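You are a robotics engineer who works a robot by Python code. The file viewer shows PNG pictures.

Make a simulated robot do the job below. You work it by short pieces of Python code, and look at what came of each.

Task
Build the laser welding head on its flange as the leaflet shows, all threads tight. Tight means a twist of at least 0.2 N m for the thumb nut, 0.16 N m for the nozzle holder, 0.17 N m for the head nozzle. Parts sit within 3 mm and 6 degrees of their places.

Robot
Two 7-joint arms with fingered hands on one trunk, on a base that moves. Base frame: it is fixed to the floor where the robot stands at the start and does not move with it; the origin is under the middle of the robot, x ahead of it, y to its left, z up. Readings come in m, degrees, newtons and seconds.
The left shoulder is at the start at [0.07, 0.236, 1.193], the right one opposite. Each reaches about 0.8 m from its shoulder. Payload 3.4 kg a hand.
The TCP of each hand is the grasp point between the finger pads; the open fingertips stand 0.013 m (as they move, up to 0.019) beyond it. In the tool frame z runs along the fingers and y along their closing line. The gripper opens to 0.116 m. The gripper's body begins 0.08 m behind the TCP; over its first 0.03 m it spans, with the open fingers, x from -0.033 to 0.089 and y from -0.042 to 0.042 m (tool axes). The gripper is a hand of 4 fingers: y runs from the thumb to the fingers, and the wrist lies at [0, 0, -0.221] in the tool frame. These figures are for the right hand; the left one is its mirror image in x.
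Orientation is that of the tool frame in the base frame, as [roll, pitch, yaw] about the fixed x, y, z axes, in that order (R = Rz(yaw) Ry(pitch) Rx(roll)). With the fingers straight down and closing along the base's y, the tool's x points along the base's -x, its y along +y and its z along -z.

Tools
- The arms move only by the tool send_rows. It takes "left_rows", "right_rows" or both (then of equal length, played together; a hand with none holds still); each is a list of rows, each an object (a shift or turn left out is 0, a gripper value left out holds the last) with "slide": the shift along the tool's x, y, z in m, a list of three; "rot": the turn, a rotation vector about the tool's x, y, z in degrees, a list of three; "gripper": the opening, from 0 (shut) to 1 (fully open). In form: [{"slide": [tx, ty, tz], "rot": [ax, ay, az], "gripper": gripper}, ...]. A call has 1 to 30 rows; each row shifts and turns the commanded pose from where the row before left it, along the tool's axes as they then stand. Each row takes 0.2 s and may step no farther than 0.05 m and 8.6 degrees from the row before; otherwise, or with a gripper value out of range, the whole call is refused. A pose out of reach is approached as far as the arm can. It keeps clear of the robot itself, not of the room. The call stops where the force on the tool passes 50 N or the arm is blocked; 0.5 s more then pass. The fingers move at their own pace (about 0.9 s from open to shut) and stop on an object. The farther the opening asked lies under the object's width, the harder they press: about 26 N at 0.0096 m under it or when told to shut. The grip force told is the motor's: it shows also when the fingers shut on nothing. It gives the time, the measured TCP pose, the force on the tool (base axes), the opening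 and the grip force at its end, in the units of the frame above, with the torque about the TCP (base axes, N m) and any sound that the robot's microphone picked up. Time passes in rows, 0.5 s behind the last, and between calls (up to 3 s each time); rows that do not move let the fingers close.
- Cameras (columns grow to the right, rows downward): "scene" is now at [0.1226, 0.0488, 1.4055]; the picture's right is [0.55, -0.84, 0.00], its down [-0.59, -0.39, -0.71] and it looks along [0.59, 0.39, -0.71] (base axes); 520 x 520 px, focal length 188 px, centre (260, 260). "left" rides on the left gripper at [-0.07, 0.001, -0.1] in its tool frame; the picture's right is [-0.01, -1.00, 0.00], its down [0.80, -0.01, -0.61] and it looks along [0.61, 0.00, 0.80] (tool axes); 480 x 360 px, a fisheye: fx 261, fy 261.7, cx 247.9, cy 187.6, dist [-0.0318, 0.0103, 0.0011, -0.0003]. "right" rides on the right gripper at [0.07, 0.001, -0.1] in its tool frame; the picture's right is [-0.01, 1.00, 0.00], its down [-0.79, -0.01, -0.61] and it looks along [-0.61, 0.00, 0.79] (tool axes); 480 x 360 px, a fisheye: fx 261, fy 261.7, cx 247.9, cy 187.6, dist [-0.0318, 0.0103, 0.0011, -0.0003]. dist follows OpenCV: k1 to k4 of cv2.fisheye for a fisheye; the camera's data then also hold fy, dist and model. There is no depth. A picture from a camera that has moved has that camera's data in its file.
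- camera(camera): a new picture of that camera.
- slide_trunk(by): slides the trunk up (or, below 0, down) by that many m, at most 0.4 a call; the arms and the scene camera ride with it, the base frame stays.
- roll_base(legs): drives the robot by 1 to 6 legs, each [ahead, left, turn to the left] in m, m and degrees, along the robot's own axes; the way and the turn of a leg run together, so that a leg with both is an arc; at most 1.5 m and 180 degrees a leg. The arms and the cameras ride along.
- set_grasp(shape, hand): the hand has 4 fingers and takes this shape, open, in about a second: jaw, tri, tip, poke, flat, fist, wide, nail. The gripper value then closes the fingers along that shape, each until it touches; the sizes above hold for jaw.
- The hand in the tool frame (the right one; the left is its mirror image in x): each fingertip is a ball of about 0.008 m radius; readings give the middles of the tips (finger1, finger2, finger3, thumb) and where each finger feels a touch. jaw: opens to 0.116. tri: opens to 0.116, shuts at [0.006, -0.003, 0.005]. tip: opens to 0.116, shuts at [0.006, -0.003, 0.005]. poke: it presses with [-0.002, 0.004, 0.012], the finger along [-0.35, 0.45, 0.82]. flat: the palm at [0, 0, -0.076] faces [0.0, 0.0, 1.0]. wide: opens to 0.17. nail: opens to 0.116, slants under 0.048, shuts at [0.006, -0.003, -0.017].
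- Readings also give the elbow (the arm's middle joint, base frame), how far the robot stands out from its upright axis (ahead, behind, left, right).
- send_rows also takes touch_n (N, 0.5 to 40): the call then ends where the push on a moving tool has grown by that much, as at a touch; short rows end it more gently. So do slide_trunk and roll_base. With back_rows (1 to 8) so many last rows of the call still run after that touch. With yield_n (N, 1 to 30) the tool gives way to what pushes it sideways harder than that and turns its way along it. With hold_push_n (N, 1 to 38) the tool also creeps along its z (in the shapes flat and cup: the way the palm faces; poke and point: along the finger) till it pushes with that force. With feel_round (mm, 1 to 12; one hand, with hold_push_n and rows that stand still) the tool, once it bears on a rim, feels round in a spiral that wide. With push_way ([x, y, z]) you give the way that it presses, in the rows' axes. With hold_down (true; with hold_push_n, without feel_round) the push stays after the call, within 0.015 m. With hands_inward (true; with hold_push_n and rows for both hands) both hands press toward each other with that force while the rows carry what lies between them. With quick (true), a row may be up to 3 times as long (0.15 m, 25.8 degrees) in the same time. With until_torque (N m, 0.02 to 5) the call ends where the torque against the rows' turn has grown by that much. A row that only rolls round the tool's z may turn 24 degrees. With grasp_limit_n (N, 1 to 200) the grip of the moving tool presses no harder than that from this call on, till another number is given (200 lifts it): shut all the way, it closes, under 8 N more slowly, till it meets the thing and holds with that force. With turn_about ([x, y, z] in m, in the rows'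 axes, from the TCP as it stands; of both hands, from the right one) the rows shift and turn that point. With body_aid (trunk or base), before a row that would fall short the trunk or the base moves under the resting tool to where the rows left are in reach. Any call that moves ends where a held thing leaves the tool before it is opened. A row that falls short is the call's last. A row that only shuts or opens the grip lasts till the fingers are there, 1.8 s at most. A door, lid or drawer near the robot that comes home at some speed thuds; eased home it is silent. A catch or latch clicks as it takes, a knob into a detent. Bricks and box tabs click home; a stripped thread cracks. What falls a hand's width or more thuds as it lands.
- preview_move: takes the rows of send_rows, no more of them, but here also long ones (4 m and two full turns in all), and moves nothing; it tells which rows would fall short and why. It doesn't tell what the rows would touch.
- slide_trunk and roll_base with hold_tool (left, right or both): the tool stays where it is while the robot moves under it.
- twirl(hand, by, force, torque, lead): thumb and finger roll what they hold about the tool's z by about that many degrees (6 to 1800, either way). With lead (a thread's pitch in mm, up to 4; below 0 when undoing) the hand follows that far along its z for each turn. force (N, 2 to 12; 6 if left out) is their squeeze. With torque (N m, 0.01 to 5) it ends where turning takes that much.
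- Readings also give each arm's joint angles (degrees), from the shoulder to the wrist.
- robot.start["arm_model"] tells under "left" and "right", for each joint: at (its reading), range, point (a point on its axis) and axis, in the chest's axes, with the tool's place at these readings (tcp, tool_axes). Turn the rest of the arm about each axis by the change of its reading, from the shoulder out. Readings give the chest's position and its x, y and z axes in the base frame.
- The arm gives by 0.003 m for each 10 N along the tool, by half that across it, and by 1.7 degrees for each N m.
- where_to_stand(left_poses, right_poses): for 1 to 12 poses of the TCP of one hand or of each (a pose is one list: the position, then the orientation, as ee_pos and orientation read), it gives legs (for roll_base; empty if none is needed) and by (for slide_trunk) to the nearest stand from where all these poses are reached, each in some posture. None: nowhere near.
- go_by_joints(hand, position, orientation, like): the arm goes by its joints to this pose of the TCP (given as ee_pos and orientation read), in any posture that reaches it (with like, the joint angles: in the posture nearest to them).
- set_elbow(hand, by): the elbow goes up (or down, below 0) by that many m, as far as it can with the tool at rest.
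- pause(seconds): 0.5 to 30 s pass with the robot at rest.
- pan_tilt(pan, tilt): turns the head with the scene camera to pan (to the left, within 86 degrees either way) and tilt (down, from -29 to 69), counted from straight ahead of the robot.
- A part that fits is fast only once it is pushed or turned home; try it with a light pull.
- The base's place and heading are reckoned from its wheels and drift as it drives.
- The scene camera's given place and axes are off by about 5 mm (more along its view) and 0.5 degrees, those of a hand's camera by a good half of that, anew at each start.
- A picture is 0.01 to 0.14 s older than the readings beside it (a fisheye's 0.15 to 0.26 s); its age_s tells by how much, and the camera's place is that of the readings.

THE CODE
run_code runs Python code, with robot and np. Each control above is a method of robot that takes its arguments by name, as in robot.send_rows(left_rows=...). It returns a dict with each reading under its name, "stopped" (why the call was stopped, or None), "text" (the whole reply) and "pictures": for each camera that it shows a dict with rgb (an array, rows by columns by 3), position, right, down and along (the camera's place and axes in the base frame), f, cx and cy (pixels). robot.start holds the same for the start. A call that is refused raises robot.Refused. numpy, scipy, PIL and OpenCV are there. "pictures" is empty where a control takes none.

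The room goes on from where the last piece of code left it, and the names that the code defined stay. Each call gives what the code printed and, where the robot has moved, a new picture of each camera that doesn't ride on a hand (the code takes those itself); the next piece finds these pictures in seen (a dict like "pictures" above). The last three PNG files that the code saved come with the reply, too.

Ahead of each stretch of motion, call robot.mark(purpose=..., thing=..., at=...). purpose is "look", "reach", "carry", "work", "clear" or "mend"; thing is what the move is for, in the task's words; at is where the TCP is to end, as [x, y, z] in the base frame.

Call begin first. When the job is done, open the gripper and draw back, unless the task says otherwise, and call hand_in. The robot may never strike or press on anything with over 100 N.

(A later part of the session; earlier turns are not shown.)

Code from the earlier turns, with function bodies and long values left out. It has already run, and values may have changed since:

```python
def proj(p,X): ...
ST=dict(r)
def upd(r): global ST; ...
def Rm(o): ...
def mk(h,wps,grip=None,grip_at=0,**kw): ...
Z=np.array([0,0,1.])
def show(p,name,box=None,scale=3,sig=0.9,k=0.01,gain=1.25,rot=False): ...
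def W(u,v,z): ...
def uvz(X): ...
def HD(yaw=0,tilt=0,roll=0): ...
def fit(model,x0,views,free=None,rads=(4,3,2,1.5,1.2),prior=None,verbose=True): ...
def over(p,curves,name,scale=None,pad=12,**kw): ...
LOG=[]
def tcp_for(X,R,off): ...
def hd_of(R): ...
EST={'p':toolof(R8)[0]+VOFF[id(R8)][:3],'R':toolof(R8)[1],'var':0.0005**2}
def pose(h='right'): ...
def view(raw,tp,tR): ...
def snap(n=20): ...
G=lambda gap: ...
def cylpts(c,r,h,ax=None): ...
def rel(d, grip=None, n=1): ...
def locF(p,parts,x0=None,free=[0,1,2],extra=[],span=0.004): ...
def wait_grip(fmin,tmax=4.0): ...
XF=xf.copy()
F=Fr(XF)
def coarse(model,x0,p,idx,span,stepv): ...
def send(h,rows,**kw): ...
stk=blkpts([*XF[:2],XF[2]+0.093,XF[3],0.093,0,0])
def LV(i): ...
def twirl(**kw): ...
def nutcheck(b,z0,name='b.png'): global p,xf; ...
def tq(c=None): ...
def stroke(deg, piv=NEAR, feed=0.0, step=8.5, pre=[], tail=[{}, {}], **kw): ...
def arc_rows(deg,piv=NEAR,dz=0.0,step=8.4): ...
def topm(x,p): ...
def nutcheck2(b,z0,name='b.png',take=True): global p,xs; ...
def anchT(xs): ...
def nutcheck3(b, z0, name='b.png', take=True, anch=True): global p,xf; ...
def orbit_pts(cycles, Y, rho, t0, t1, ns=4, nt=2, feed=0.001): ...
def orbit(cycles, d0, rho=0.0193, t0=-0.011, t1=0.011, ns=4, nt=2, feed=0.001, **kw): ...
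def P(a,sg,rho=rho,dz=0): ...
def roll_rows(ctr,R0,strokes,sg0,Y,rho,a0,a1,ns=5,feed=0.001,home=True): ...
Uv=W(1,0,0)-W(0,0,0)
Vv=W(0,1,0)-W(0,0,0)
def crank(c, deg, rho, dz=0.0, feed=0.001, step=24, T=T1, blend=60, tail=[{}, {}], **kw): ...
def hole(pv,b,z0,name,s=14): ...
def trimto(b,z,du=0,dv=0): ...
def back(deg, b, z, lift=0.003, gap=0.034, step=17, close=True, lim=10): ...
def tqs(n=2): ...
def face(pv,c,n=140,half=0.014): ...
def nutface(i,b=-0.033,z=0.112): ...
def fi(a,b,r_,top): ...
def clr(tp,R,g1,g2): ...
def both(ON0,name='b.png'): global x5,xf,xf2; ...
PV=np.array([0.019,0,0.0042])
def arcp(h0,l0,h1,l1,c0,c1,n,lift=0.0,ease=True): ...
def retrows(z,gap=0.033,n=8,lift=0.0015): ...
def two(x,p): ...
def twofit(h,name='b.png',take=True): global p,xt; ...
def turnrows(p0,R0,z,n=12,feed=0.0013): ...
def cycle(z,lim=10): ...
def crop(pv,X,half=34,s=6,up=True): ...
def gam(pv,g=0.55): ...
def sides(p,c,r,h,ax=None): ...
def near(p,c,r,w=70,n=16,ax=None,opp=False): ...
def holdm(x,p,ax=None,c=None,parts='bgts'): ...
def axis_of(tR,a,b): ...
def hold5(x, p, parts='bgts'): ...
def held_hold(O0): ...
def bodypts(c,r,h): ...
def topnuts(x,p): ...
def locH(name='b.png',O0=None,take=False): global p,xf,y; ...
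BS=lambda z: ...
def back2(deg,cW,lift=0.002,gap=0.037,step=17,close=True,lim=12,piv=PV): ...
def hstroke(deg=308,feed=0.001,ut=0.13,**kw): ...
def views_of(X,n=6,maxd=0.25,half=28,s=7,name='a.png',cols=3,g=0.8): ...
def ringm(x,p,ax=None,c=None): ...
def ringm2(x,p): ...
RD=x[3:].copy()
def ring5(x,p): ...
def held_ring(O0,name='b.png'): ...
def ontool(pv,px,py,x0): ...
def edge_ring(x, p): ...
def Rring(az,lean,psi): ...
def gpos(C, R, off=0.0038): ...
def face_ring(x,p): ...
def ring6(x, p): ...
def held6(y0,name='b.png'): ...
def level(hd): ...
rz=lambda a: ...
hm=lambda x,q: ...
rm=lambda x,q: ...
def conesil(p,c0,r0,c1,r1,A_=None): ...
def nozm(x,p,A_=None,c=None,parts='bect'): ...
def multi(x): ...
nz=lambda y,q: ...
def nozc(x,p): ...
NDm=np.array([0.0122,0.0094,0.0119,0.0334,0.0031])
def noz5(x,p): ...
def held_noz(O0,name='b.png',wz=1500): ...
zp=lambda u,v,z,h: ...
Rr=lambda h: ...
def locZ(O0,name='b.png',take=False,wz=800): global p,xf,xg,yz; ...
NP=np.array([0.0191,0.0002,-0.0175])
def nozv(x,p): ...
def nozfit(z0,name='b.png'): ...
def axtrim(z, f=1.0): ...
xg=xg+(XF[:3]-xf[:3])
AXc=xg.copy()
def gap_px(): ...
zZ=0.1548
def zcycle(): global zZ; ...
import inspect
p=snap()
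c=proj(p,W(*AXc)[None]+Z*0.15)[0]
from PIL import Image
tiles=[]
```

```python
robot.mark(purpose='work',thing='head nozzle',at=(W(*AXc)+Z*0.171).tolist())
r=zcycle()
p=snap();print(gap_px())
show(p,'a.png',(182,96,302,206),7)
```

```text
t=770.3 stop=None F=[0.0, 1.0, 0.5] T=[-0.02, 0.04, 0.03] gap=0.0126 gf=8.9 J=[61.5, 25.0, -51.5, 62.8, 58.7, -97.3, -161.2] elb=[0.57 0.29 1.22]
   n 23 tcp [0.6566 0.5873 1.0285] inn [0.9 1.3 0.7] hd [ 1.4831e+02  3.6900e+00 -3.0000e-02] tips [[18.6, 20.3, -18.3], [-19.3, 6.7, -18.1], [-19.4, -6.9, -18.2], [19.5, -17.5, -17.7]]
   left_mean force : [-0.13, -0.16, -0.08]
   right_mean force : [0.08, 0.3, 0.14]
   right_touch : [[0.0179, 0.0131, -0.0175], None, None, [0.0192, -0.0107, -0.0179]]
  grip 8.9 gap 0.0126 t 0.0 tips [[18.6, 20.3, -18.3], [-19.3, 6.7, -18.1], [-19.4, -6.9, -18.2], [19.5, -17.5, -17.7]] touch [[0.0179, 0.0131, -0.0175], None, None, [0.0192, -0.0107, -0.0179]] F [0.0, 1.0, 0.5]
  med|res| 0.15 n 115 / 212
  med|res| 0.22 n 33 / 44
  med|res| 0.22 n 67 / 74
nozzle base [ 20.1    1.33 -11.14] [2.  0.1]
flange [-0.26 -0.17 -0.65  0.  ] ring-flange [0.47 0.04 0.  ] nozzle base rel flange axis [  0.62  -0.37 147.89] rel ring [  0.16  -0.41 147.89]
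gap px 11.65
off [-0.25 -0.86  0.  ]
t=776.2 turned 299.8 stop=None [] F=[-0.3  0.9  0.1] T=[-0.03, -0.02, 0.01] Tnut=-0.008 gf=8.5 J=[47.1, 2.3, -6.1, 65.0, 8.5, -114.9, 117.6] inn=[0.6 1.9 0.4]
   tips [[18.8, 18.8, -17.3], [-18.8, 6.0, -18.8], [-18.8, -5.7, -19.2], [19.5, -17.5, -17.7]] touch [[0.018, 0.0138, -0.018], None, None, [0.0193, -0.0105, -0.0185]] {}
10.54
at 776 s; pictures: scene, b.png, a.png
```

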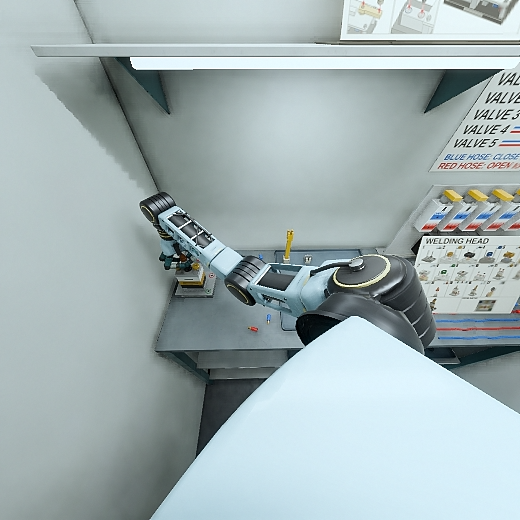

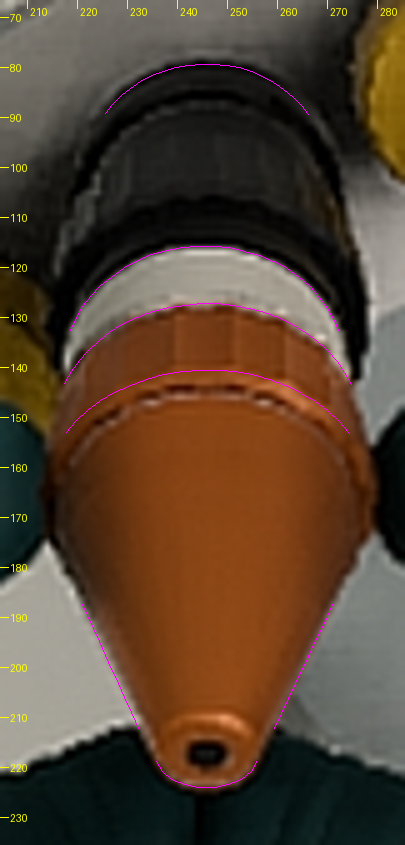

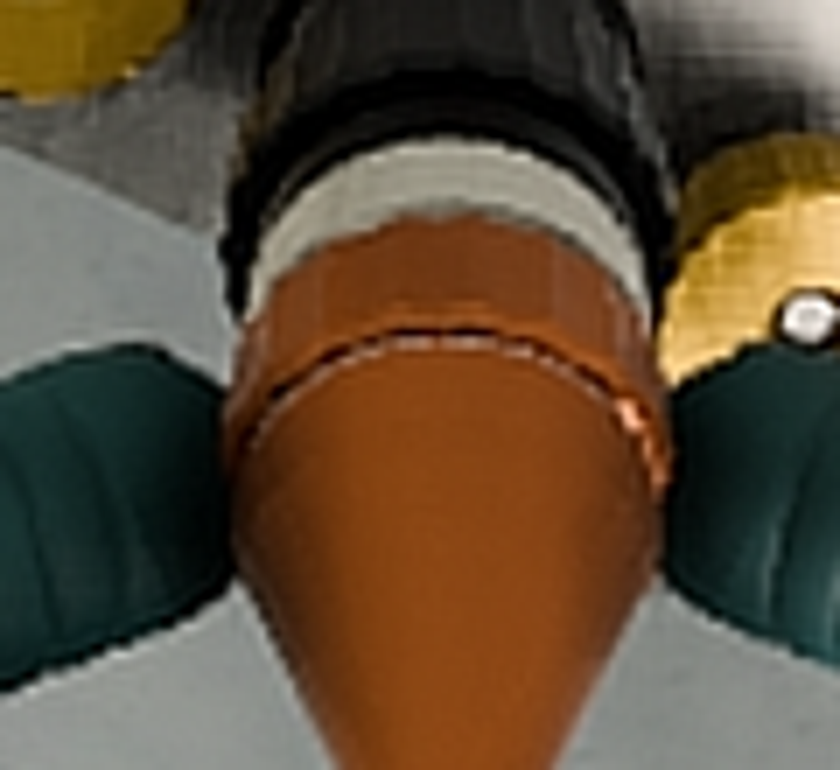

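```python
def zcycle(lim=16,ut=0.11,dz=0.0007):
    global zZ
    zZ-=dz
    r=back2(300,W(*AXc)+Z*zZ,lift=0.001,gap=0.033,lim=lim,piv=NP)
    if r['stopped'] or r['short']: return r
    wait_grip(lim*0.8,2)
    locZ(np.array([0.0195,0,-0.0112]),take=True,wz=1500);print('gap px',gap_px())
    e=W(*xg)-(EST['p']+EST['R']@NP);e[2]=0;print('off',(uvz(e)*1e3).round(2))
    EST['p']=EST['p']+(W(*AXc)-W(*xg));d=e*0.6;pre=rel(d);EST['p']=EST['p']+d
    return stroke(300,piv=NP,feed=0.001,step=12,pre=pre,until_torque=ut,quick=True)
robot.mark(purpose='work',thing='head nozzle',at=(W(*AXc)+Z*0.170).tolist())
r=zcycle()
p=snap();print(gap_px())
show(p,'a.png',(182,96,302,206),7)
```

```text
t=782.5 stop=None F=[-0.6, -0.1, 0.7] T=[0.01, 0.03, 0.01] gap=0.0136 gf=15.8 J=[61.3, 25.1, -51.3, 63.0, 58.8, -97.4, -161.2] elb=[0.57 0.29 1.22]
   n 23 tcp [0.6566 0.5865 1.0276] inn [ 0.7 -1.   0.2] hd [1.483e+02 3.720e+00 3.000e-02] tips [[19.2, 17.4, -18.4], [-18.3, 5.7, -19.4], [-18.8, -5.7, -19.2], [18.9, -18.3, -17.4]]
   left_mean force : [-0.03, 0.23, 0.12]
   right_mean force : [0.04, -0.21, 0.08]
   right_touch : [[0.0187, 0.0116, -0.0181], None, None, [0.0198, -0.013, -0.0179]]
  grip 15.8 gap 0.0136 t 0.0 tips [[19.2, 17.4, -18.4], [-18.3, 5.7, -19.4], [-18.8, -5.7, -19.2], [18.9, -18.3, -17.4]] touch [[0.0187, 0.0116, -0.0181], None, None, [0.0198, -0.013, -0.0179]] F [-0.6, -0.1, 0.7]
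  med|res| 0.15 n 114 / 212
  med|res| 0.14 n 25 / 44
  med|res| 0.27 n 68 / 74
nozzle base [ 20.05  -0.46 -10.85] [ 3.3 -0.3]
flange [ 0.65  0.63 -0.72  0.  ] ring-flange [ 0.11 -0.05  0.  ] nozzle base rel flange axis [  0.56  -0.44 146.81] rel ring [  0.45  -0.39 146.81]
gap px 11.24
off [0.33 0.67 0.  ]
t=788.6 turned 294.4 stop=stopped in row 27 (right hand): the torque grew by the amount asked; the commanded pose is now the measured one [] F=[-2.4 -2.4  0.9] T=[0.1, -0.05, 0.12] Tnut=0.134 gf=16.3 J=[46.3, 3.6, -7.6, 66.6, 10.2, -115.2, 113.0] inn=[-0.5 -2.6  1.6]
   tips [[18.6, 15.6, -19.1], [-19.0, 5.3, -18.8], [-18.3, -5.8, -20.4], [18.9, -18.3, -17.4]] touch [[0.0192, 0.0111, -0.0187], None, None, [0.0195, -0.0124, -0.018]] {}
8.71
at 789 s; pictures: scene, b.png, a.png
```

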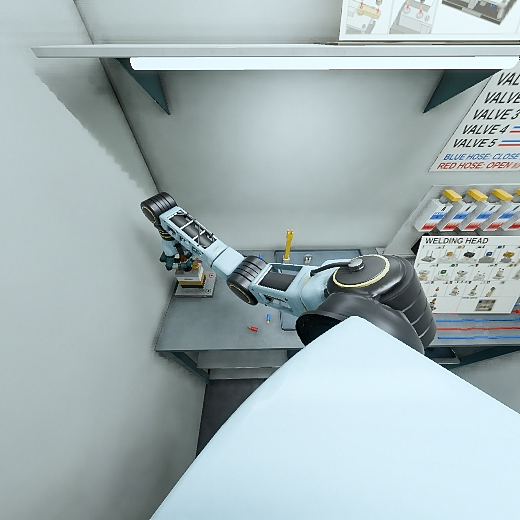

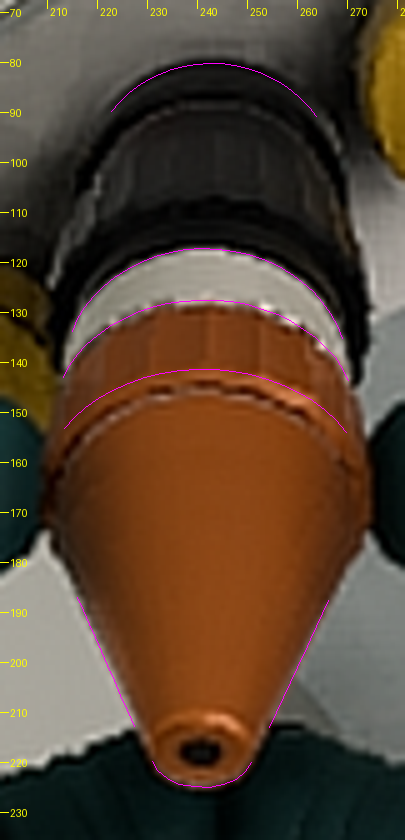

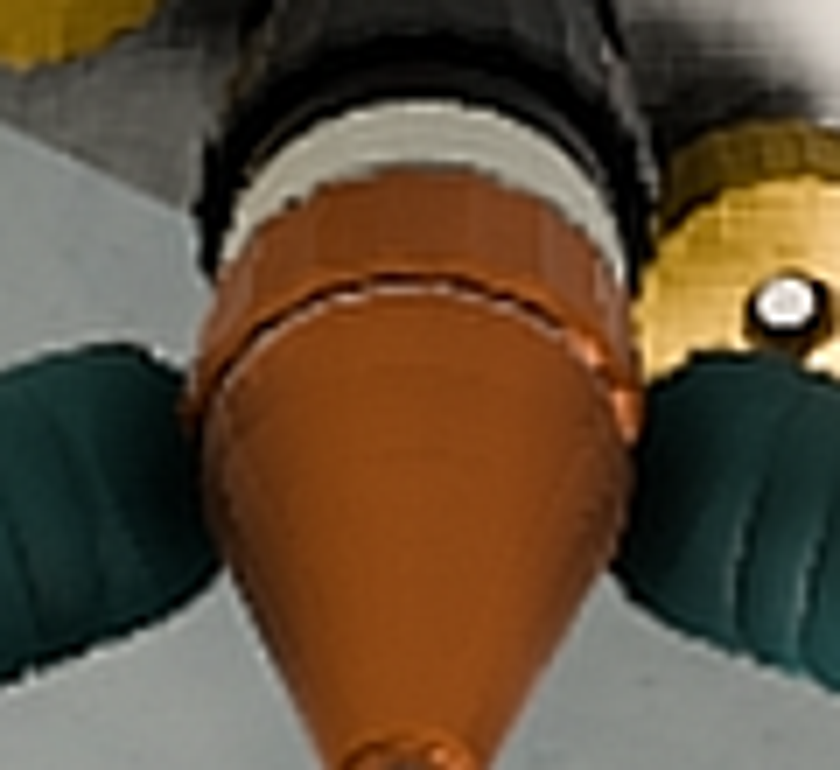

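```python
locZ(np.array([0.0215,-0.002,-0.009]),take=True,wz=300)
print(RD,NDm, zZ)
print('tips rel ring', (uvz(EST['p']+EST['R']@NP)-xg)*1e3)
print(ST['text'])
```

```text
  med|res| 0.24 n 56 / 212
  med|res| 0.2 n 30 / 44
  med|res| 0.24 n 66 / 74
nozzle base [22.85 -0.42 -9.68] [2.1 0.4]
flange [ 1.34  3.8  -1.64  0.  ] ring-flange [ 0.67 -1.55  0.  ] nozzle base rel flange axis [  1.    -1.47 146.28] rel ring [3.3000e-01 7.0000e-02 1.4628e+02]
[0.01209665 0.00519499] [0.0122 0.0094 0.0119 0.0334 0.0031] 0.15269999999999997
tips rel ring [ -2.01263609  -2.24064427 154.32626009]
time: 788.6
left_ee_pos: [-0.1345, 0.5428, 0.5573]
left_orientation: [-180.0, 20.0, -113.1]
left_force: [-0.9, 0.0, 0.2]
left_wrist_torque: [0.0, -0.01, 0.03]
left_finger_gap: 0.0162
left_gripper_force: 0.0
left_shape: jaw
left_fingertips: [[-0.0189, 0.0169, 0.005], [0.0193, 0.0162, 0.0055], [0.0203, -0.0168, 0.0049], [-0.0192, -0.0169, 0.0045]]
left_joint angles: [-18.1, 6.1, -8.9, 37.7, -138.4, -1.2, -120.7]
left_elbow: [-0.1898, 0.4034, 1.0625]
right_ee_pos: [0.4692, 0.7253, 1.0291]
right_orientation: [-179.8, 3.4, 50.4]
right_force: [-1.6, -3.0, 0.9]
right_wrist_torque: [0.1, -0.05, 0.12]
right_finger_gap: 0.0129
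right_gripper_force: 16.3
right_shape: nail
right_fingertips: [[0.0186, 0.0156, -0.0191], [-0.019, 0.0053, -0.0188], [-0.0183, -0.0058, -0.0204], [0.0189, -0.0183, -0.0174]]
right_touch: [[0.0192, 0.0111, -0.0187], -, -, [0.0195, -0.0124, -0.018]]
right_joint angles: [46.3, 3.6, -7.6, 66.6, 10.2, -115.2, 113.0]
right_elbow: [0.3886, 0.4597, 1.1622]
right joints allow a turn about the tool's z of: [80.0, -310.0]
trunk travel left (down, up): [-0.836, 0.104]
robot x, y, heading: [0.0421, 0.2893, 66.8]
stands out: [0.667, 0.263, 0.319, 0.301]
chest position: [0.0446, 0.2927, 1.3292]
chest axes: [[0.3934, 0.9194, -0.0008], [-0.9194, 0.3934, -0.0006], [-0.0002, 0.001, 1.0]]
head pan, tilt: [-50.0, 50.0]
stopped in row 27 (right hand): the torque grew by the amount asked; the commanded pose is now the measured one
at 789 s; pictures: b.png
```

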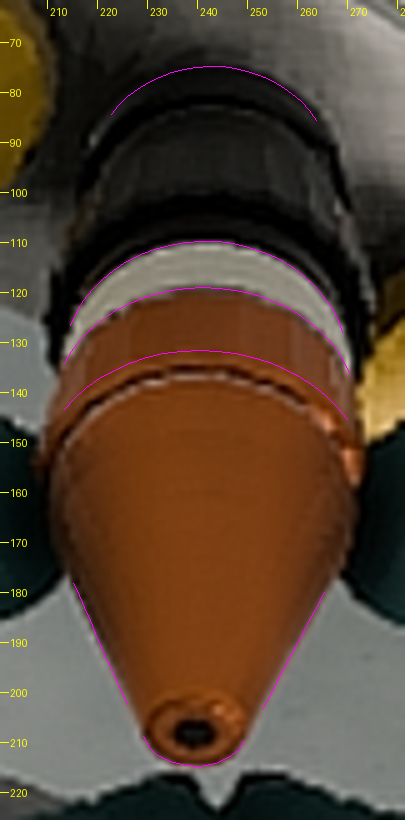

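```python
d=W(*AXc)-W(*xg);print(uvz(d)*1e3);EST['p']=EST['p']+d
p=view(p,*pose())
locZ(np.array([0.0228,-0.0004,-0.0097]),take=False,wz=300)
print('tips rel ring', (uvz(EST['p']+EST['R']@NP)-xg)*1e3, uvz(np.array(ST['right_ee_pos'])-EST['p'])*1e3, hd_of(EST['R']))
```

```text
[-1.87865548 -1.97150847  1.63843172]
  med|res| 0.28 n 56 / 212
  med|res| 0.18 n 22 / 44
  med|res| 0.24 n 67 / 74
nozzle base [22.89 -0.44 -9.8 ] [2.  0.4]
flange [-0.43  0.48 -3.11  0.  ] ring-flange [ 0.19 -0.57  0.  ] nozzle base rel flange axis [ 9.300e-01 -8.000e-02  1.495e+02] rel ring [  0.74   0.48 149.5 ]
tips rel ring [ -1.63435131  -1.87714594 157.43136767] [ 1.38794789 -0.58039269 -0.06573752] (np.float64(-146.09999999999997), np.float64(3.718009933214887), np.float64(0.02866160280475361))
at 789 s; pictures: b.png
```

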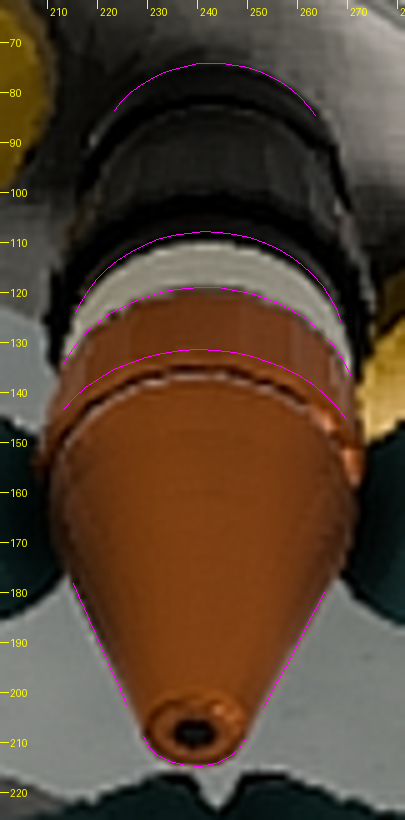

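```python
Rmeas=Rm(ST['right_orientation']);print(hd_of(Rmeas))
EST['R']=Rmeas
EST['p']=W(*AXc)+Z*0.1457-Rmeas@np.array([0.02285,-0.0004,-0.0097])
p=view(p,*pose())
locZ(np.array([0.0228,-0.0004,-0.0097]),take=False,wz=300)
print('tips rel ring', (uvz(EST['p']+EST['R']@NP)-xg)*1e3, uvz(np.array(ST['right_ee_pos'])-EST['p'])*1e3, hd_of(EST['R']))
```

```text
(np.float64(-146.10000000000002), np.float64(3.4000000000000004), np.float64(-0.19964796415870273))
  med|res| 0.18 n 61 / 212
  med|res| 0.2 n 22 / 44
  med|res| 0.24 n 67 / 74
nozzle base [22.89 -0.44 -9.79] [2.3 0.2]
flange [ 2.39  1.8  -3.89  0.  ] ring-flange [-0.3   1.08  0.  ] nozzle base rel flange axis [ -2.23  -1.47 149.67] rel ring [ -1.94  -2.54 149.67]
tips rel ring [ -4.32628429  -4.94565255 157.59354537] [ 1.71261485 -0.57891964  0.66492601] (np.float64(-146.10000000000002), np.float64(3.4000000000000004), np.float64(-0.19964796415870273))
at 789 s; pictures: b.png
```

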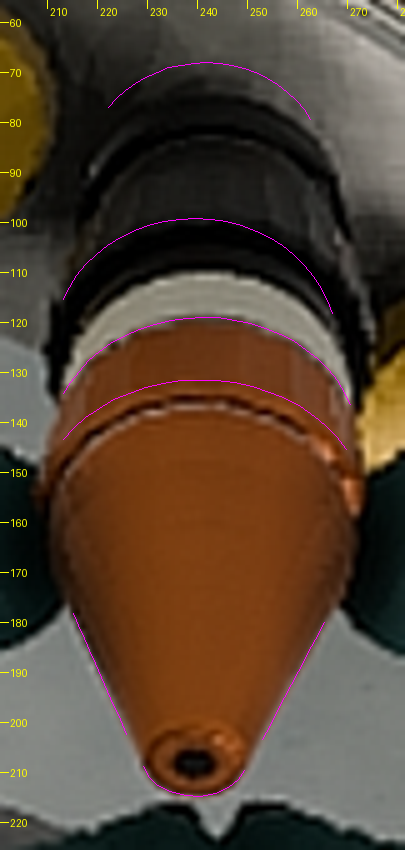

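```python
zZ=0.1521
robot.mark(purpose='work',thing='head nozzle',at=(W(*AXc)+Z*0.169).tolist())
r=back2(50,W(*AXc)+Z*zZ,lift=0.0005,gap=0.033,lim=26,piv=NP,step=10)
wait_grip(22,2)
p=snap();p['mask']=None;p.pop('mask')
yz=held_noz(np.array([0.0195,0,-0.0110]),'b.png',wz=300)
print(gap_px(),ST['right_fingertips'],ST['right_touch'])
show(p,'a.png',(162,86,322,236),6)
```

```text
t=792.3 stop=None F=[-0.4, -0.3, 0.0] T=[-0.04, -0.04, 0.03] gap=0.0139 gf=26.0 J=[48.6, 10.5, -17.5, 64.5, 19.7, -112.7, 66.8] elb=[0.52 0.31 1.17]
   n 10 tcp [0.6719 0.5562 1.0264] inn [ 2.2  0.1 -1.1] hd [-9.542e+01  3.520e+00 -4.000e-02] tips [[19.4, 17.3, -18.3], [-19.0, 6.1, -19.0], [-18.9, -6.4, -18.5], [18.9, -18.3, -17.4]]
   left_mean force : [-0.31, -0.13, 0.0]
   right_mean force : [-0.12, -0.12, 0.07]
   right_touch : [[0.0179, 0.0117, -0.0178], None, None, [0.0192, -0.0125, -0.0187]]
  grip 26.0 gap 0.0139 t 0.0 tips [[19.4, 17.3, -18.3], [-19.0, 6.1, -19.0], [-18.9, -6.4, -18.5], [18.9, -18.3, -17.4]] touch [[0.0179, 0.0117, -0.0178], None, None, [0.0192, -0.0125, -0.0187]] F [-0.4, -0.3, 0.0]
  med|res| 0.16 n 69 / 74
nozzle base [ 19.81  -0.23 -12.41] [3.1 0.4]
10.85 [[0.0194, 0.0173, -0.0183], [-0.019, 0.0061, -0.019], [-0.0189, -0.0064, -0.0185], [0.0189, -0.0183, -0.0174]] [[0.0179, 0.0117, -0.0178], None, None, [0.0192, -0.0125, -0.0187]]
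at 792 s; pictures: scene, b.png, a.png
```

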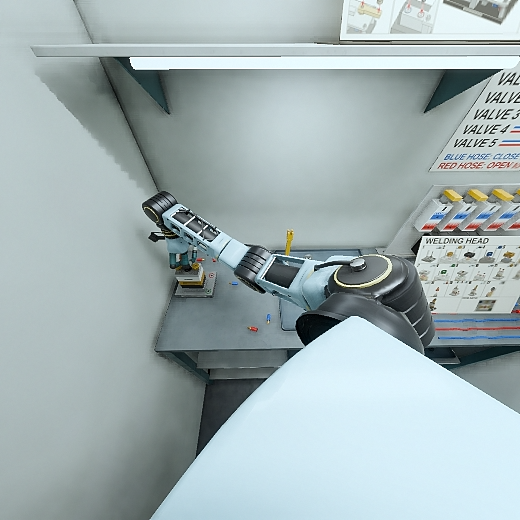

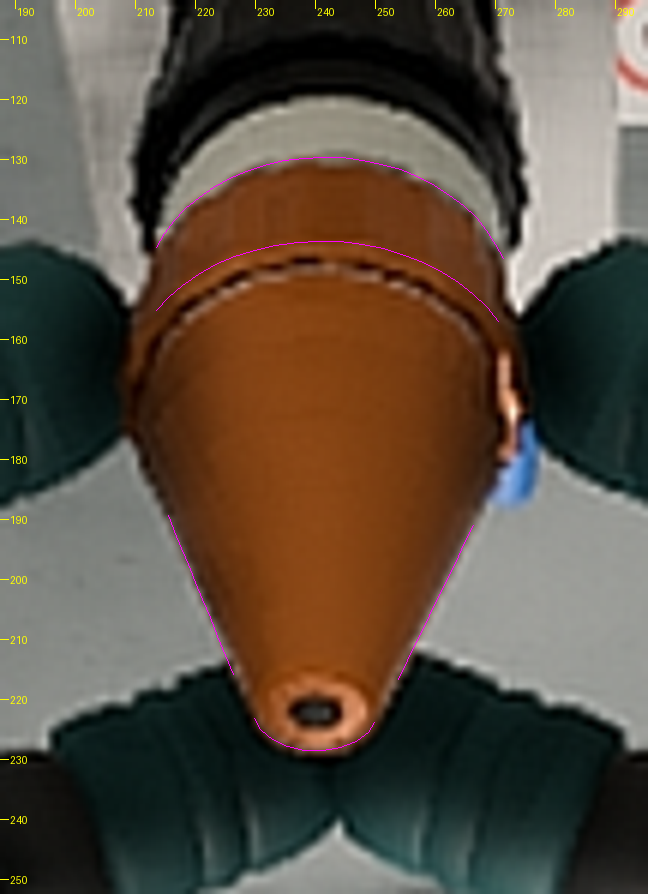

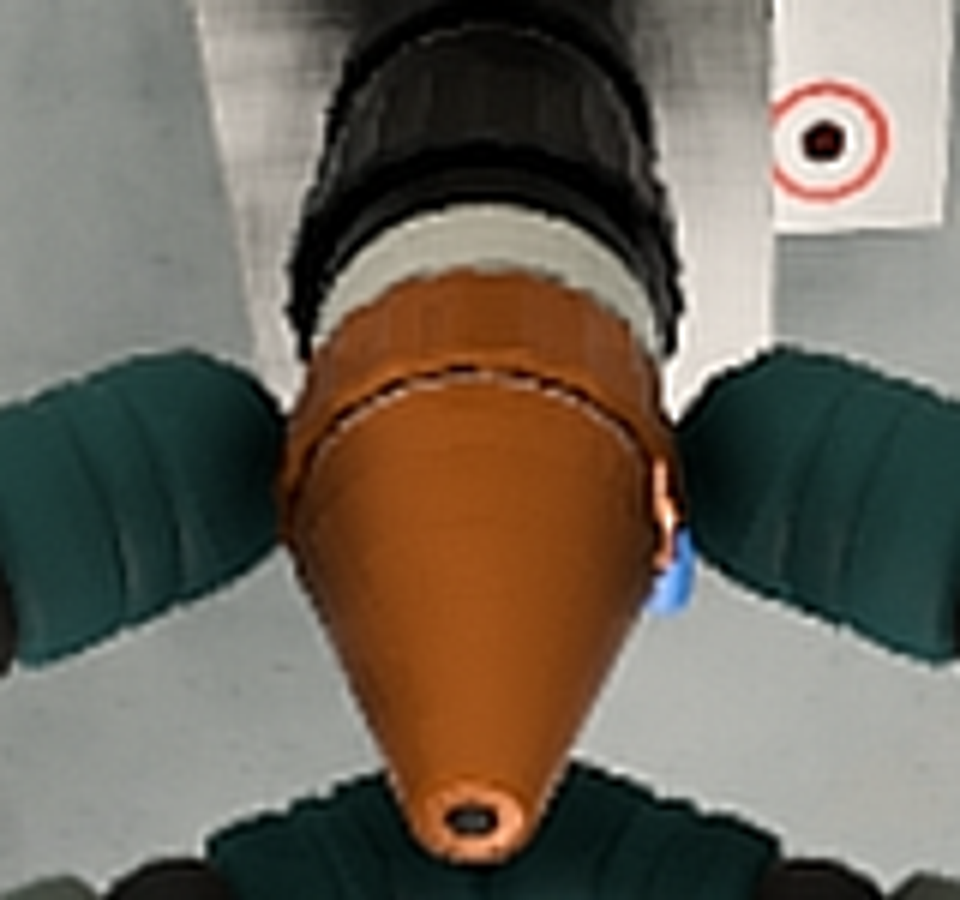

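```python
r=stroke(24,piv=NP,feed=-0.006,step=2.0,until_torque=0.17,tail=[])
tqs(2)
print(ST['right_touch'],ST['right_mean force'],ST['right_wrist_torque'])
p=snap();show(p,'a.png',(162,86,322,236),6)
```

```text
t=794.2 turned 7.4 stop=stopped in row 5 (right hand): the torque grew by the amount asked; the commanded pose is now the measured one [] F=[ 0.3  1.  -0.6] T=[-0.06, -0.01, 0.14] Tnut=0.141 gf=26.3 J=[48.4, 9.3, -15.9, 64.2, 18.1, -113.4, 73.3] inn=[ 1.5  1.1 -1.8]
   tips [[19.1, 15.8, -19.0], [-19.4, 5.4, -20.3], [-19.7, -4.1, -19.8], [18.8, -16.8, -19.1]] touch [[0.0181, 0.0121, -0.0194], None, None, [0.0188, -0.0135, -0.0189]] {}
Tnut [0.141 0.106 0.119] mean 0.122
[[0.0182, 0.0125, -0.0189], None, None, [0.0186, -0.0133, -0.0195]] [0.45, 0.14, -0.37] [-0.03, -0.01, 0.11]
at 795 s; pictures: scene, a.png
```

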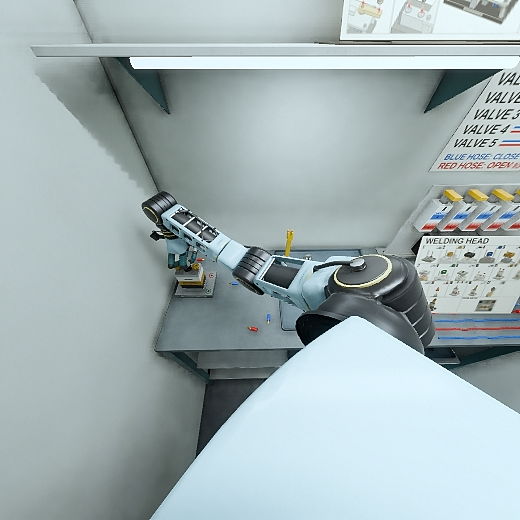

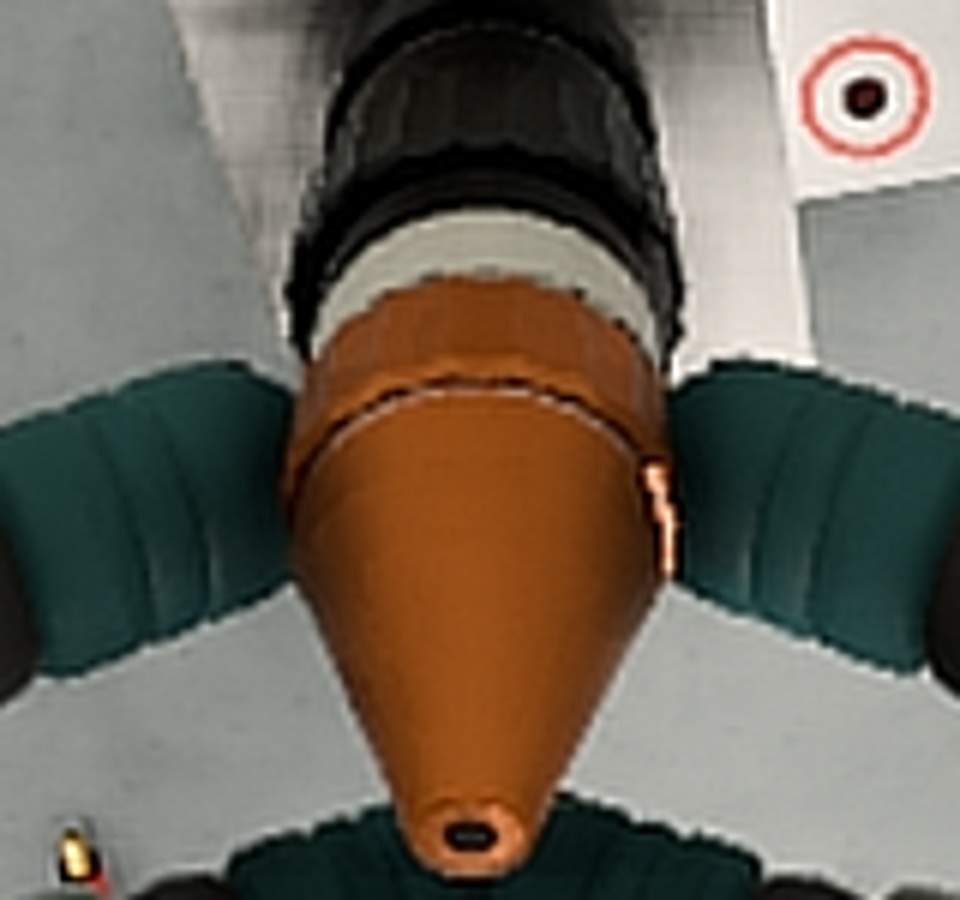

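```python
r=stroke(8,piv=NP,feed=0.0,step=2.0,until_torque=0.2,tail=[{},{}])
tqs(2)
print(ST['right_touch'],ST['right_mean force'],ST['right_wrist_torque'])
p=snap();show(p,'a.png',(162,86,322,236),6)
```

```text
t=796.9 turned 8.1 stop=None [] F=[-2.4 -3.8 -0.2] T=[0.05, -0.02, 0.06] Tnut=0.044 gf=25.7 J=[47.9, 8.3, -14.2, 64.6, 16.4, -113.8, 80.5] inn=[ 0.5 -2.2 -1.1]
   tips [[19.1, 15.8, -19.0], [-19.4, 5.4, -20.3], [-19.7, -4.1, -19.8], [18.8, -16.8, -19.1]] touch [[0.0193, 0.0118, -0.0184], None, None, [0.0195, -0.0133, -0.0191]] {}
Tnut [0.044 0.031 0.047] mean 0.041
[[0.0199, 0.0123, -0.019], None, None, [0.0208, -0.0132, -0.0184]] [-1.63, -5.12, 0.16] [0.07, -0.06, 0.07]
at 798 s; pictures: scene, a.png
```

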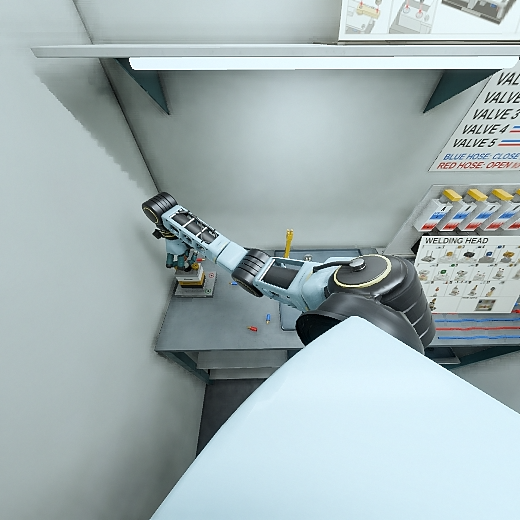

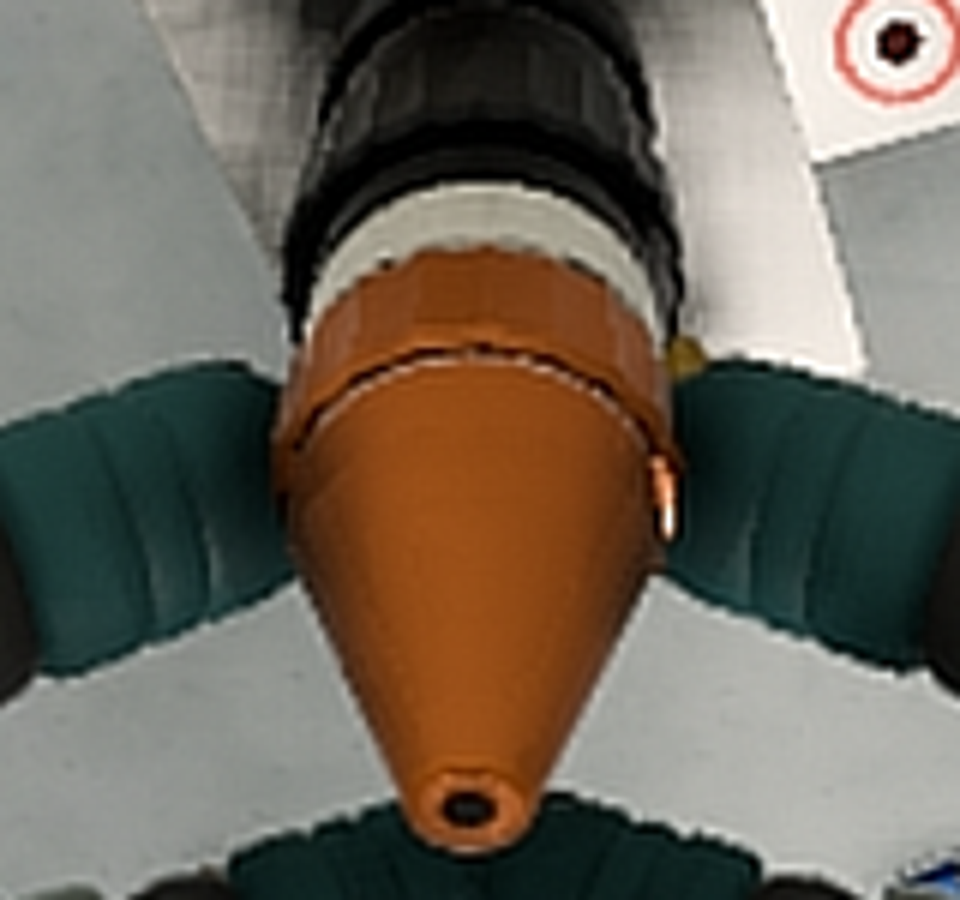

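```python
print(r['text'])
import cv2
def unwrap(q,O,rad=0.0120,zs=np.linspace(0.002,0.008,13),ang=np.arange(-75,75.1,0.5)):
    # flute pattern round the nozzle base, angle counted in the bench frame from the tool heading
    c=q['tp']+q['tR']@O;h=hd_of(q['tR'])[0];out=[]
    for z in zs:
        a=np.radians(h+ang);P=c+Z*z+rad*(np.outer(np.cos(a),Uv)+np.outer(np.sin(a),Vv))
        xy=proj(q,P).astype(np.float32);out.append(cv2.remap(q['f32'].astype(np.float32),xy[None,:,0],xy[None,:,1],cv2.INTER_CUBIC)[0])
    return np.array(out)
rows_=[];prof=[]
for i,O0 in ((-4,[0.0228,-0.0004,-0.0097]),(-3,[0.0198,-0.0002,-0.0124]),(-2,[0.0195,-0.0002,-0.0126]),(-1,[0.0215,-0.0002,-0.0122])):
    p=LV(len(LOG)+i);y=held_noz(np.array(O0),'b.png',wz=300);print(hd_of(p['tR'])[0])
    u_=unwrap(p,y[:3]);prof.append(u_[...,0].mean(0));m=u_[...,0];m=(m-m.mean())*6+128
    rows_.append(np.clip(cv2.resize(m,None,fx=3,fy=8),0,255))
Image.fromarray(np.vstack(rows_).astype(np.uint8)).save('a.png')
```

```text
time: 796.9
left_ee_pos: [-0.1342, 0.5424, 0.5575]
left_orientation: [180.0, 20.2, -113.1]
left_force: [0.7, -0.5, -0.6]
left_mean force: [0.08, -0.24, -0.09]
left_wrist_torque: [-0.02, 0.01, -0.02]
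left_finger_gap: 0.0162
left_gripper_force: 0.1
left_shape: jaw
left_fingertips: [[-0.0189, 0.0169, 0.005], [0.0193, 0.0162, 0.0055], [0.0203, -0.0168, 0.0049], [-0.0192, -0.0169, 0.0045]]
left_joint angles: [-18.2, 6.1, -8.9, 37.8, -138.4, -1.2, -120.7]
left_elbow: [-0.1906, 0.406, 1.0614]
right_ee_pos: [0.482, 0.7219, 1.0254]
right_orientation: [180.0, 3.8, 85.6]
right_force: [-1.2, -4.6, -0.1]
right_mean force: [-1.19, -4.3, -0.21]
right_wrist_torque: [0.05, -0.02, 0.06]
right_finger_gap: 0.0135
right_gripper_force: 25.7
right_shape: nail
right_fingertips: [[0.0191, 0.0158, -0.019], [-0.0194, 0.0054, -0.0203], [-0.0197, -0.0041, -0.0198], [0.0188, -0.0168, -0.0191]]
right_touch: [[0.0193, 0.0118, -0.0184], -, -, [0.0195, -0.0133, -0.0191]]
right_joint angles: [47.9, 8.3, -14.2, 64.6, 16.4, -113.8, 80.5]
right_elbow: [0.4058, 0.4518, 1.169]
right joints allow a turn about the tool's z of: [110.0, -270.0]
trunk travel left (down, up): [-0.836, 0.104]
robot x, y, heading: [0.0421, 0.2891, 66.8]
stands out: [0.67, 0.263, 0.318, 0.328]
chest position: [0.045, 0.2913, 1.3305]
chest axes: [[0.3938, 0.9192, -0.0007], [-0.9192, 0.3938, 0.0001], [0.0003, 0.0006, 1.0]]
head pan, tilt: [-50.0, 50.0]
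  med|res| 0.24 n 67 / 74
nozzle base [22.89 -0.44 -9.8 ] [2.  0.4]
-146.09999999999997
  med|res| 0.15 n 69 / 74
nozzle base [ 19.81  -0.23 -12.43] [3.  0.4]
-95.42226536193955
  med|res| 0.25 n 71 / 74
nozzle base [ 19.87  -0.19 -13.47] [3.2 0.6]
-102.80000000000001
  med|res| 0.22 n 66 / 74
nozzle base [ 21.84  -0.34 -13.76] [2.5 0.5]
-110.80000000000003
at 798 s; pictures: b.png, a.png
```

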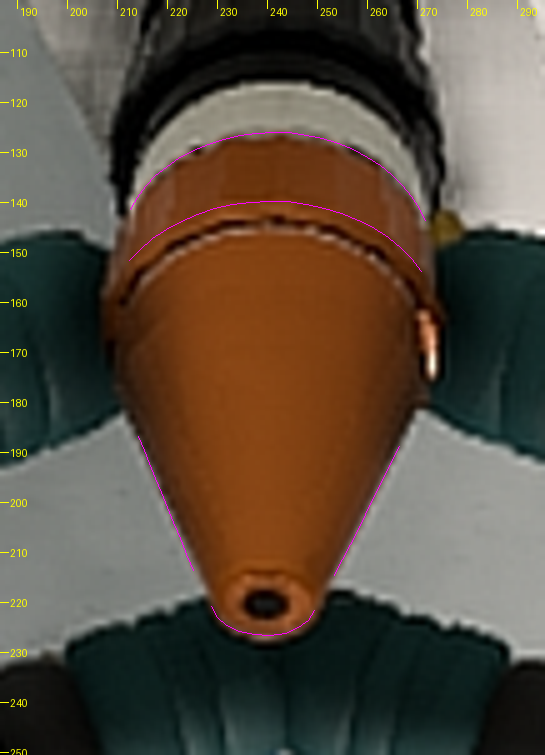

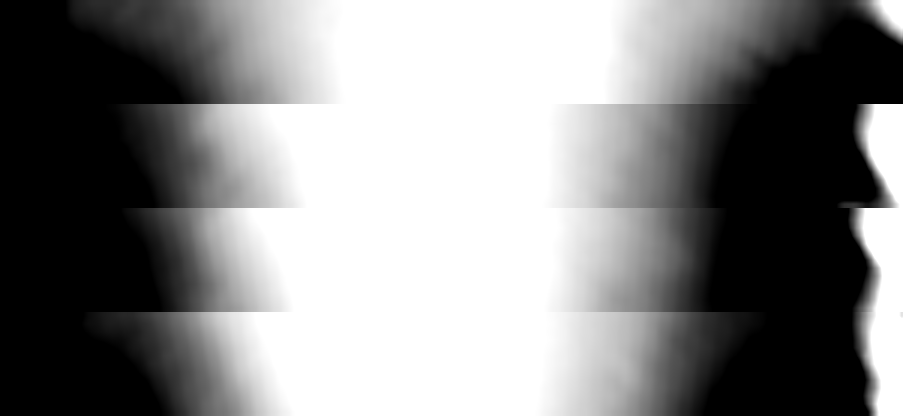

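```python
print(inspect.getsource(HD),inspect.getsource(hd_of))
def unwrap(q,O,rad=0.0120,zs=np.linspace(0.002,0.0075,12),ang=np.arange(-70,70.1,0.5)):
    c=q['tp']+q['tR']@O;e1=q['tR'][:,0].copy();e1[2]=0;e1/=np.linalg.norm(e1);e2=np.cross(Z,e1);out=[]
    for z in zs:
        a=np.radians(ang);P=c+Z*z+rad*(np.outer(np.cos(a),e1)+np.outer(np.sin(a),e2))
        xy=proj(q,P).astype(np.float32);out.append(cv2.remap(q['f32'].astype(np.float32),xy[None,:,0],xy[None,:,1],cv2.INTER_CUBIC)[0])
    return np.array(out)
rows_=[]
from scipy.ndimage import gaussian_filter1d
for i,O0 in ((-4,[0.02289,-0.00044,-0.0098]),(-3,[0.01981,-0.00023,-0.01243]),(-2,[0.01987,-0.00019,-0.01347]),(-1,[0.02184,-0.00034,-0.01376])):
    q=LV(len(LOG)+i);u_=unwrap(q,np.array(O0));m=u_[...,0];m=m-gaussian_filter1d(m,30,axis=1);m=m*12+128
    rows_.append(np.clip(cv2.resize(m,None,fx=3,fy=8),0,255));rows_.append(np.zeros((6,m.shape[1]*3)))
Image.fromarray(np.vstack(rows_).astype(np.uint8)).save('a.png')
```

```text
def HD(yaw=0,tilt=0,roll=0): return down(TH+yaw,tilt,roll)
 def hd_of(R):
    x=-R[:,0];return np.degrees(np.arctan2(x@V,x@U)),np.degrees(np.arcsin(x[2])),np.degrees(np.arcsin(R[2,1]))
at 798 s; pictures: a.png
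```

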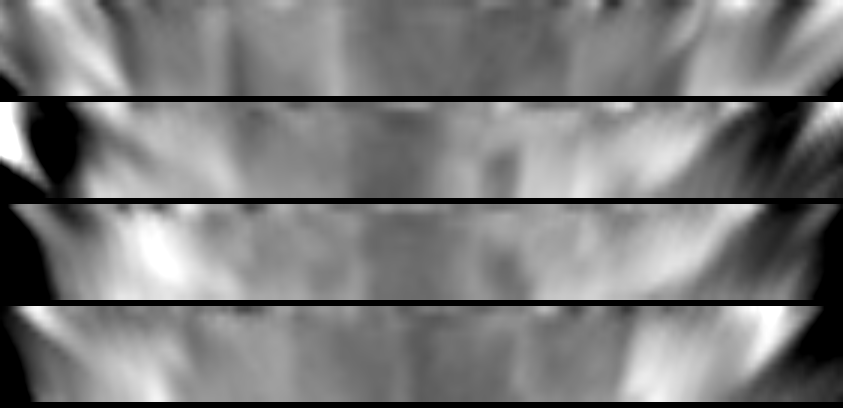

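```python
EST['R']=Rm(ST['right_orientation']);EST['p']=W(*AXc)+Z*0.1457-EST['R']@np.array([0.0212,-0.0003,-0.01376]);EST['var']=0.0004**2
R1=HD(-92,3.7);t1=tcp_for(W(*AXc)+Z*0.1535,R1,PV)
robot.mark(purpose='reach',thing='head nozzle',at=t1.tolist())
rows=[{'gripper':G(0.045)}]+mk('right',[(t1,R1)],step=0.008,ang=7)
print(robot.preview_move(right_rows=rows)['text'][:200])
r=send('right',rows)
r=upd(robot.set_grasp(shape='tip',hand='right'));print(r['right_shape'],r['right_fingertips'],r['right_force'],r['stopped'])
r=send('right',[{'gripper':G(0.034)},{},{}])
p=snap();show(p,'a.png',(130,60,360,260),4)
yz=held_noz(np.array([0.0195,0,0.012]),'b.png',wz=300)
```

```text
every row is in reach
right fingertips at the last pose, as now bent (base frame): [[0.499, 0.752, 1.068], [0.497, 0.713, 1.072], [0.488, 0.71, 1.072], [0.467, 0.744, 1.068]]
t=800.9 stop=None F=[-0.1, -0.4, -0.3] T=[0.01, 0.02, 0.04] gap=0.0451 gf=0.1 J=[51.6, 10.3, -17.7, 64.3, 20.0, -115.7, 63.6] elb=[0.53 0.32 1.18]
   n 6 tcp [0.673  0.5577 1.0503] inn [1.4 1.5 1.9] hd [-92.07   3.98  -0.12] tips [[19.0, 27.8, -14.0], [-18.8, 28.2, -13.7], [-18.8, -28.3, -14.2], [18.7, -28.1, -13.9]]
tip [[0.0185, 0.065, 0.0047], [-0.0191, 0.0648, 0.0046], [-0.0195, -0.0652, 0.0048], [0.0184, -0.0652, 0.0053]] [1.1, 0.2, 0.1] None
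t=804.0 stop=None F=[-0.8, -0.5, 0.1] T=[-0.01, 0.03, -0.02] gap=0.0345 gf=0.0 J=[51.6, 10.3, -17.7, 64.3, 20.0, -115.7, 63.6] elb=[0.53 0.32 1.18]
   n 3 tcp [0.673  0.5577 1.0503] inn [1.1 1.3 1.5] hd [-92.07   3.98  -0.12] tips [[19.2, 25.6, 4.8], [-18.8, 25.1, 4.8], [-19.4, -25.5, 3.2], [18.5, -25.1, 5.0]]
   left_mean force : [-0.01, -0.13, -0.12]
   right_mean force : [0.07, 0.04, 0.11]
  med|res| 0.25 n 66 / 74
nozzle base [18.32 -0.54 13.19] [0.6 0.9]
at 804 s; pictures: scene, a.png, b.png
```

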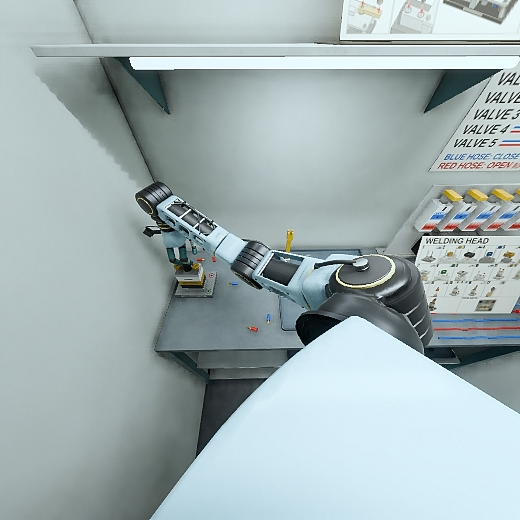

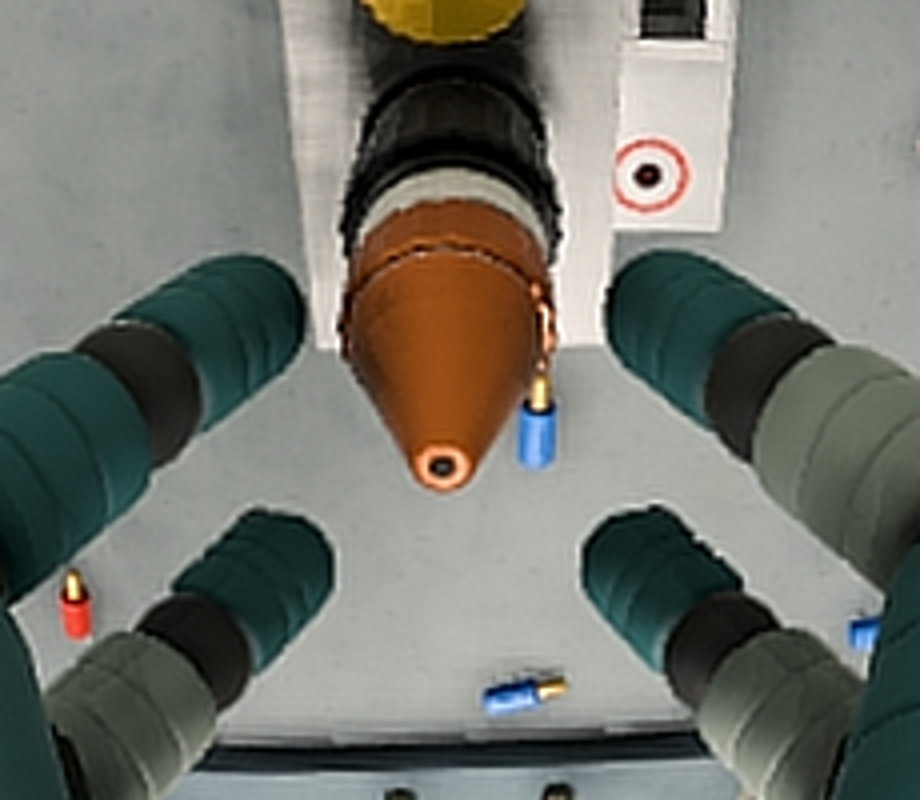

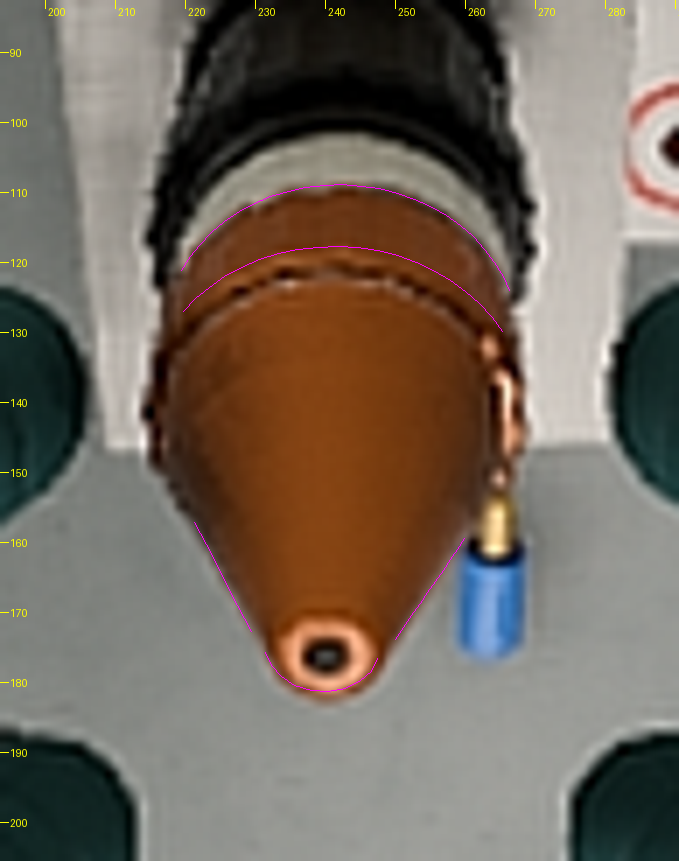

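```python
def nozloc(O0,name='b.png'):
    p.pop('mask',None);x0=uvz(p['tp']+p['tR']@np.array(O0))
    m=lambda x,q:nozv(x,q)+near(q,W(x[0],x[1],x[2]-0.0080),RD[0],70,24)+near(q,W(x[0],x[1],x[2]-0.0522),0.014,55,20)
    x=coarse(m,x0,p,[0,1,2],[0.0015,0.0015,0.002],[0.0004]*3);x=fit(m,x,[p],free=[0,1,2],rads=(2,1.5,1.2))
    o=p['tR'].T@(W(*x)-p['tp']);print('base rel AXc',((x-AXc)*1e3).round(2),'in tool',(o*1e3).round(2));over(p,m(x,p),name,pad=12);return x,o
xn,on=nozloc([0.0192,-0.0005,0.0125])
xf=locF(p,['plate','ports','sock'],extra=[stk,cylpts(BS(0.18),0.0155,0.09),cylpts(F(0,-0.033,0.112),0.0135,0.018),cylpts(F(0,0.033,0.112),0.0135,0.018)],span=0.003);print((xf-XF)*1e3)
```

```text
med|res| 0.2 n 88 / 118
base rel AXc [ -0.36  -0.37 146.19] in tool [18.87 -0.6  11.8 ]
  med|res| 0.16 n 93 / 212
[-0.7793606  -0.99241591 -2.14139091  0.        ]
at 804 s; pictures: b.png
```

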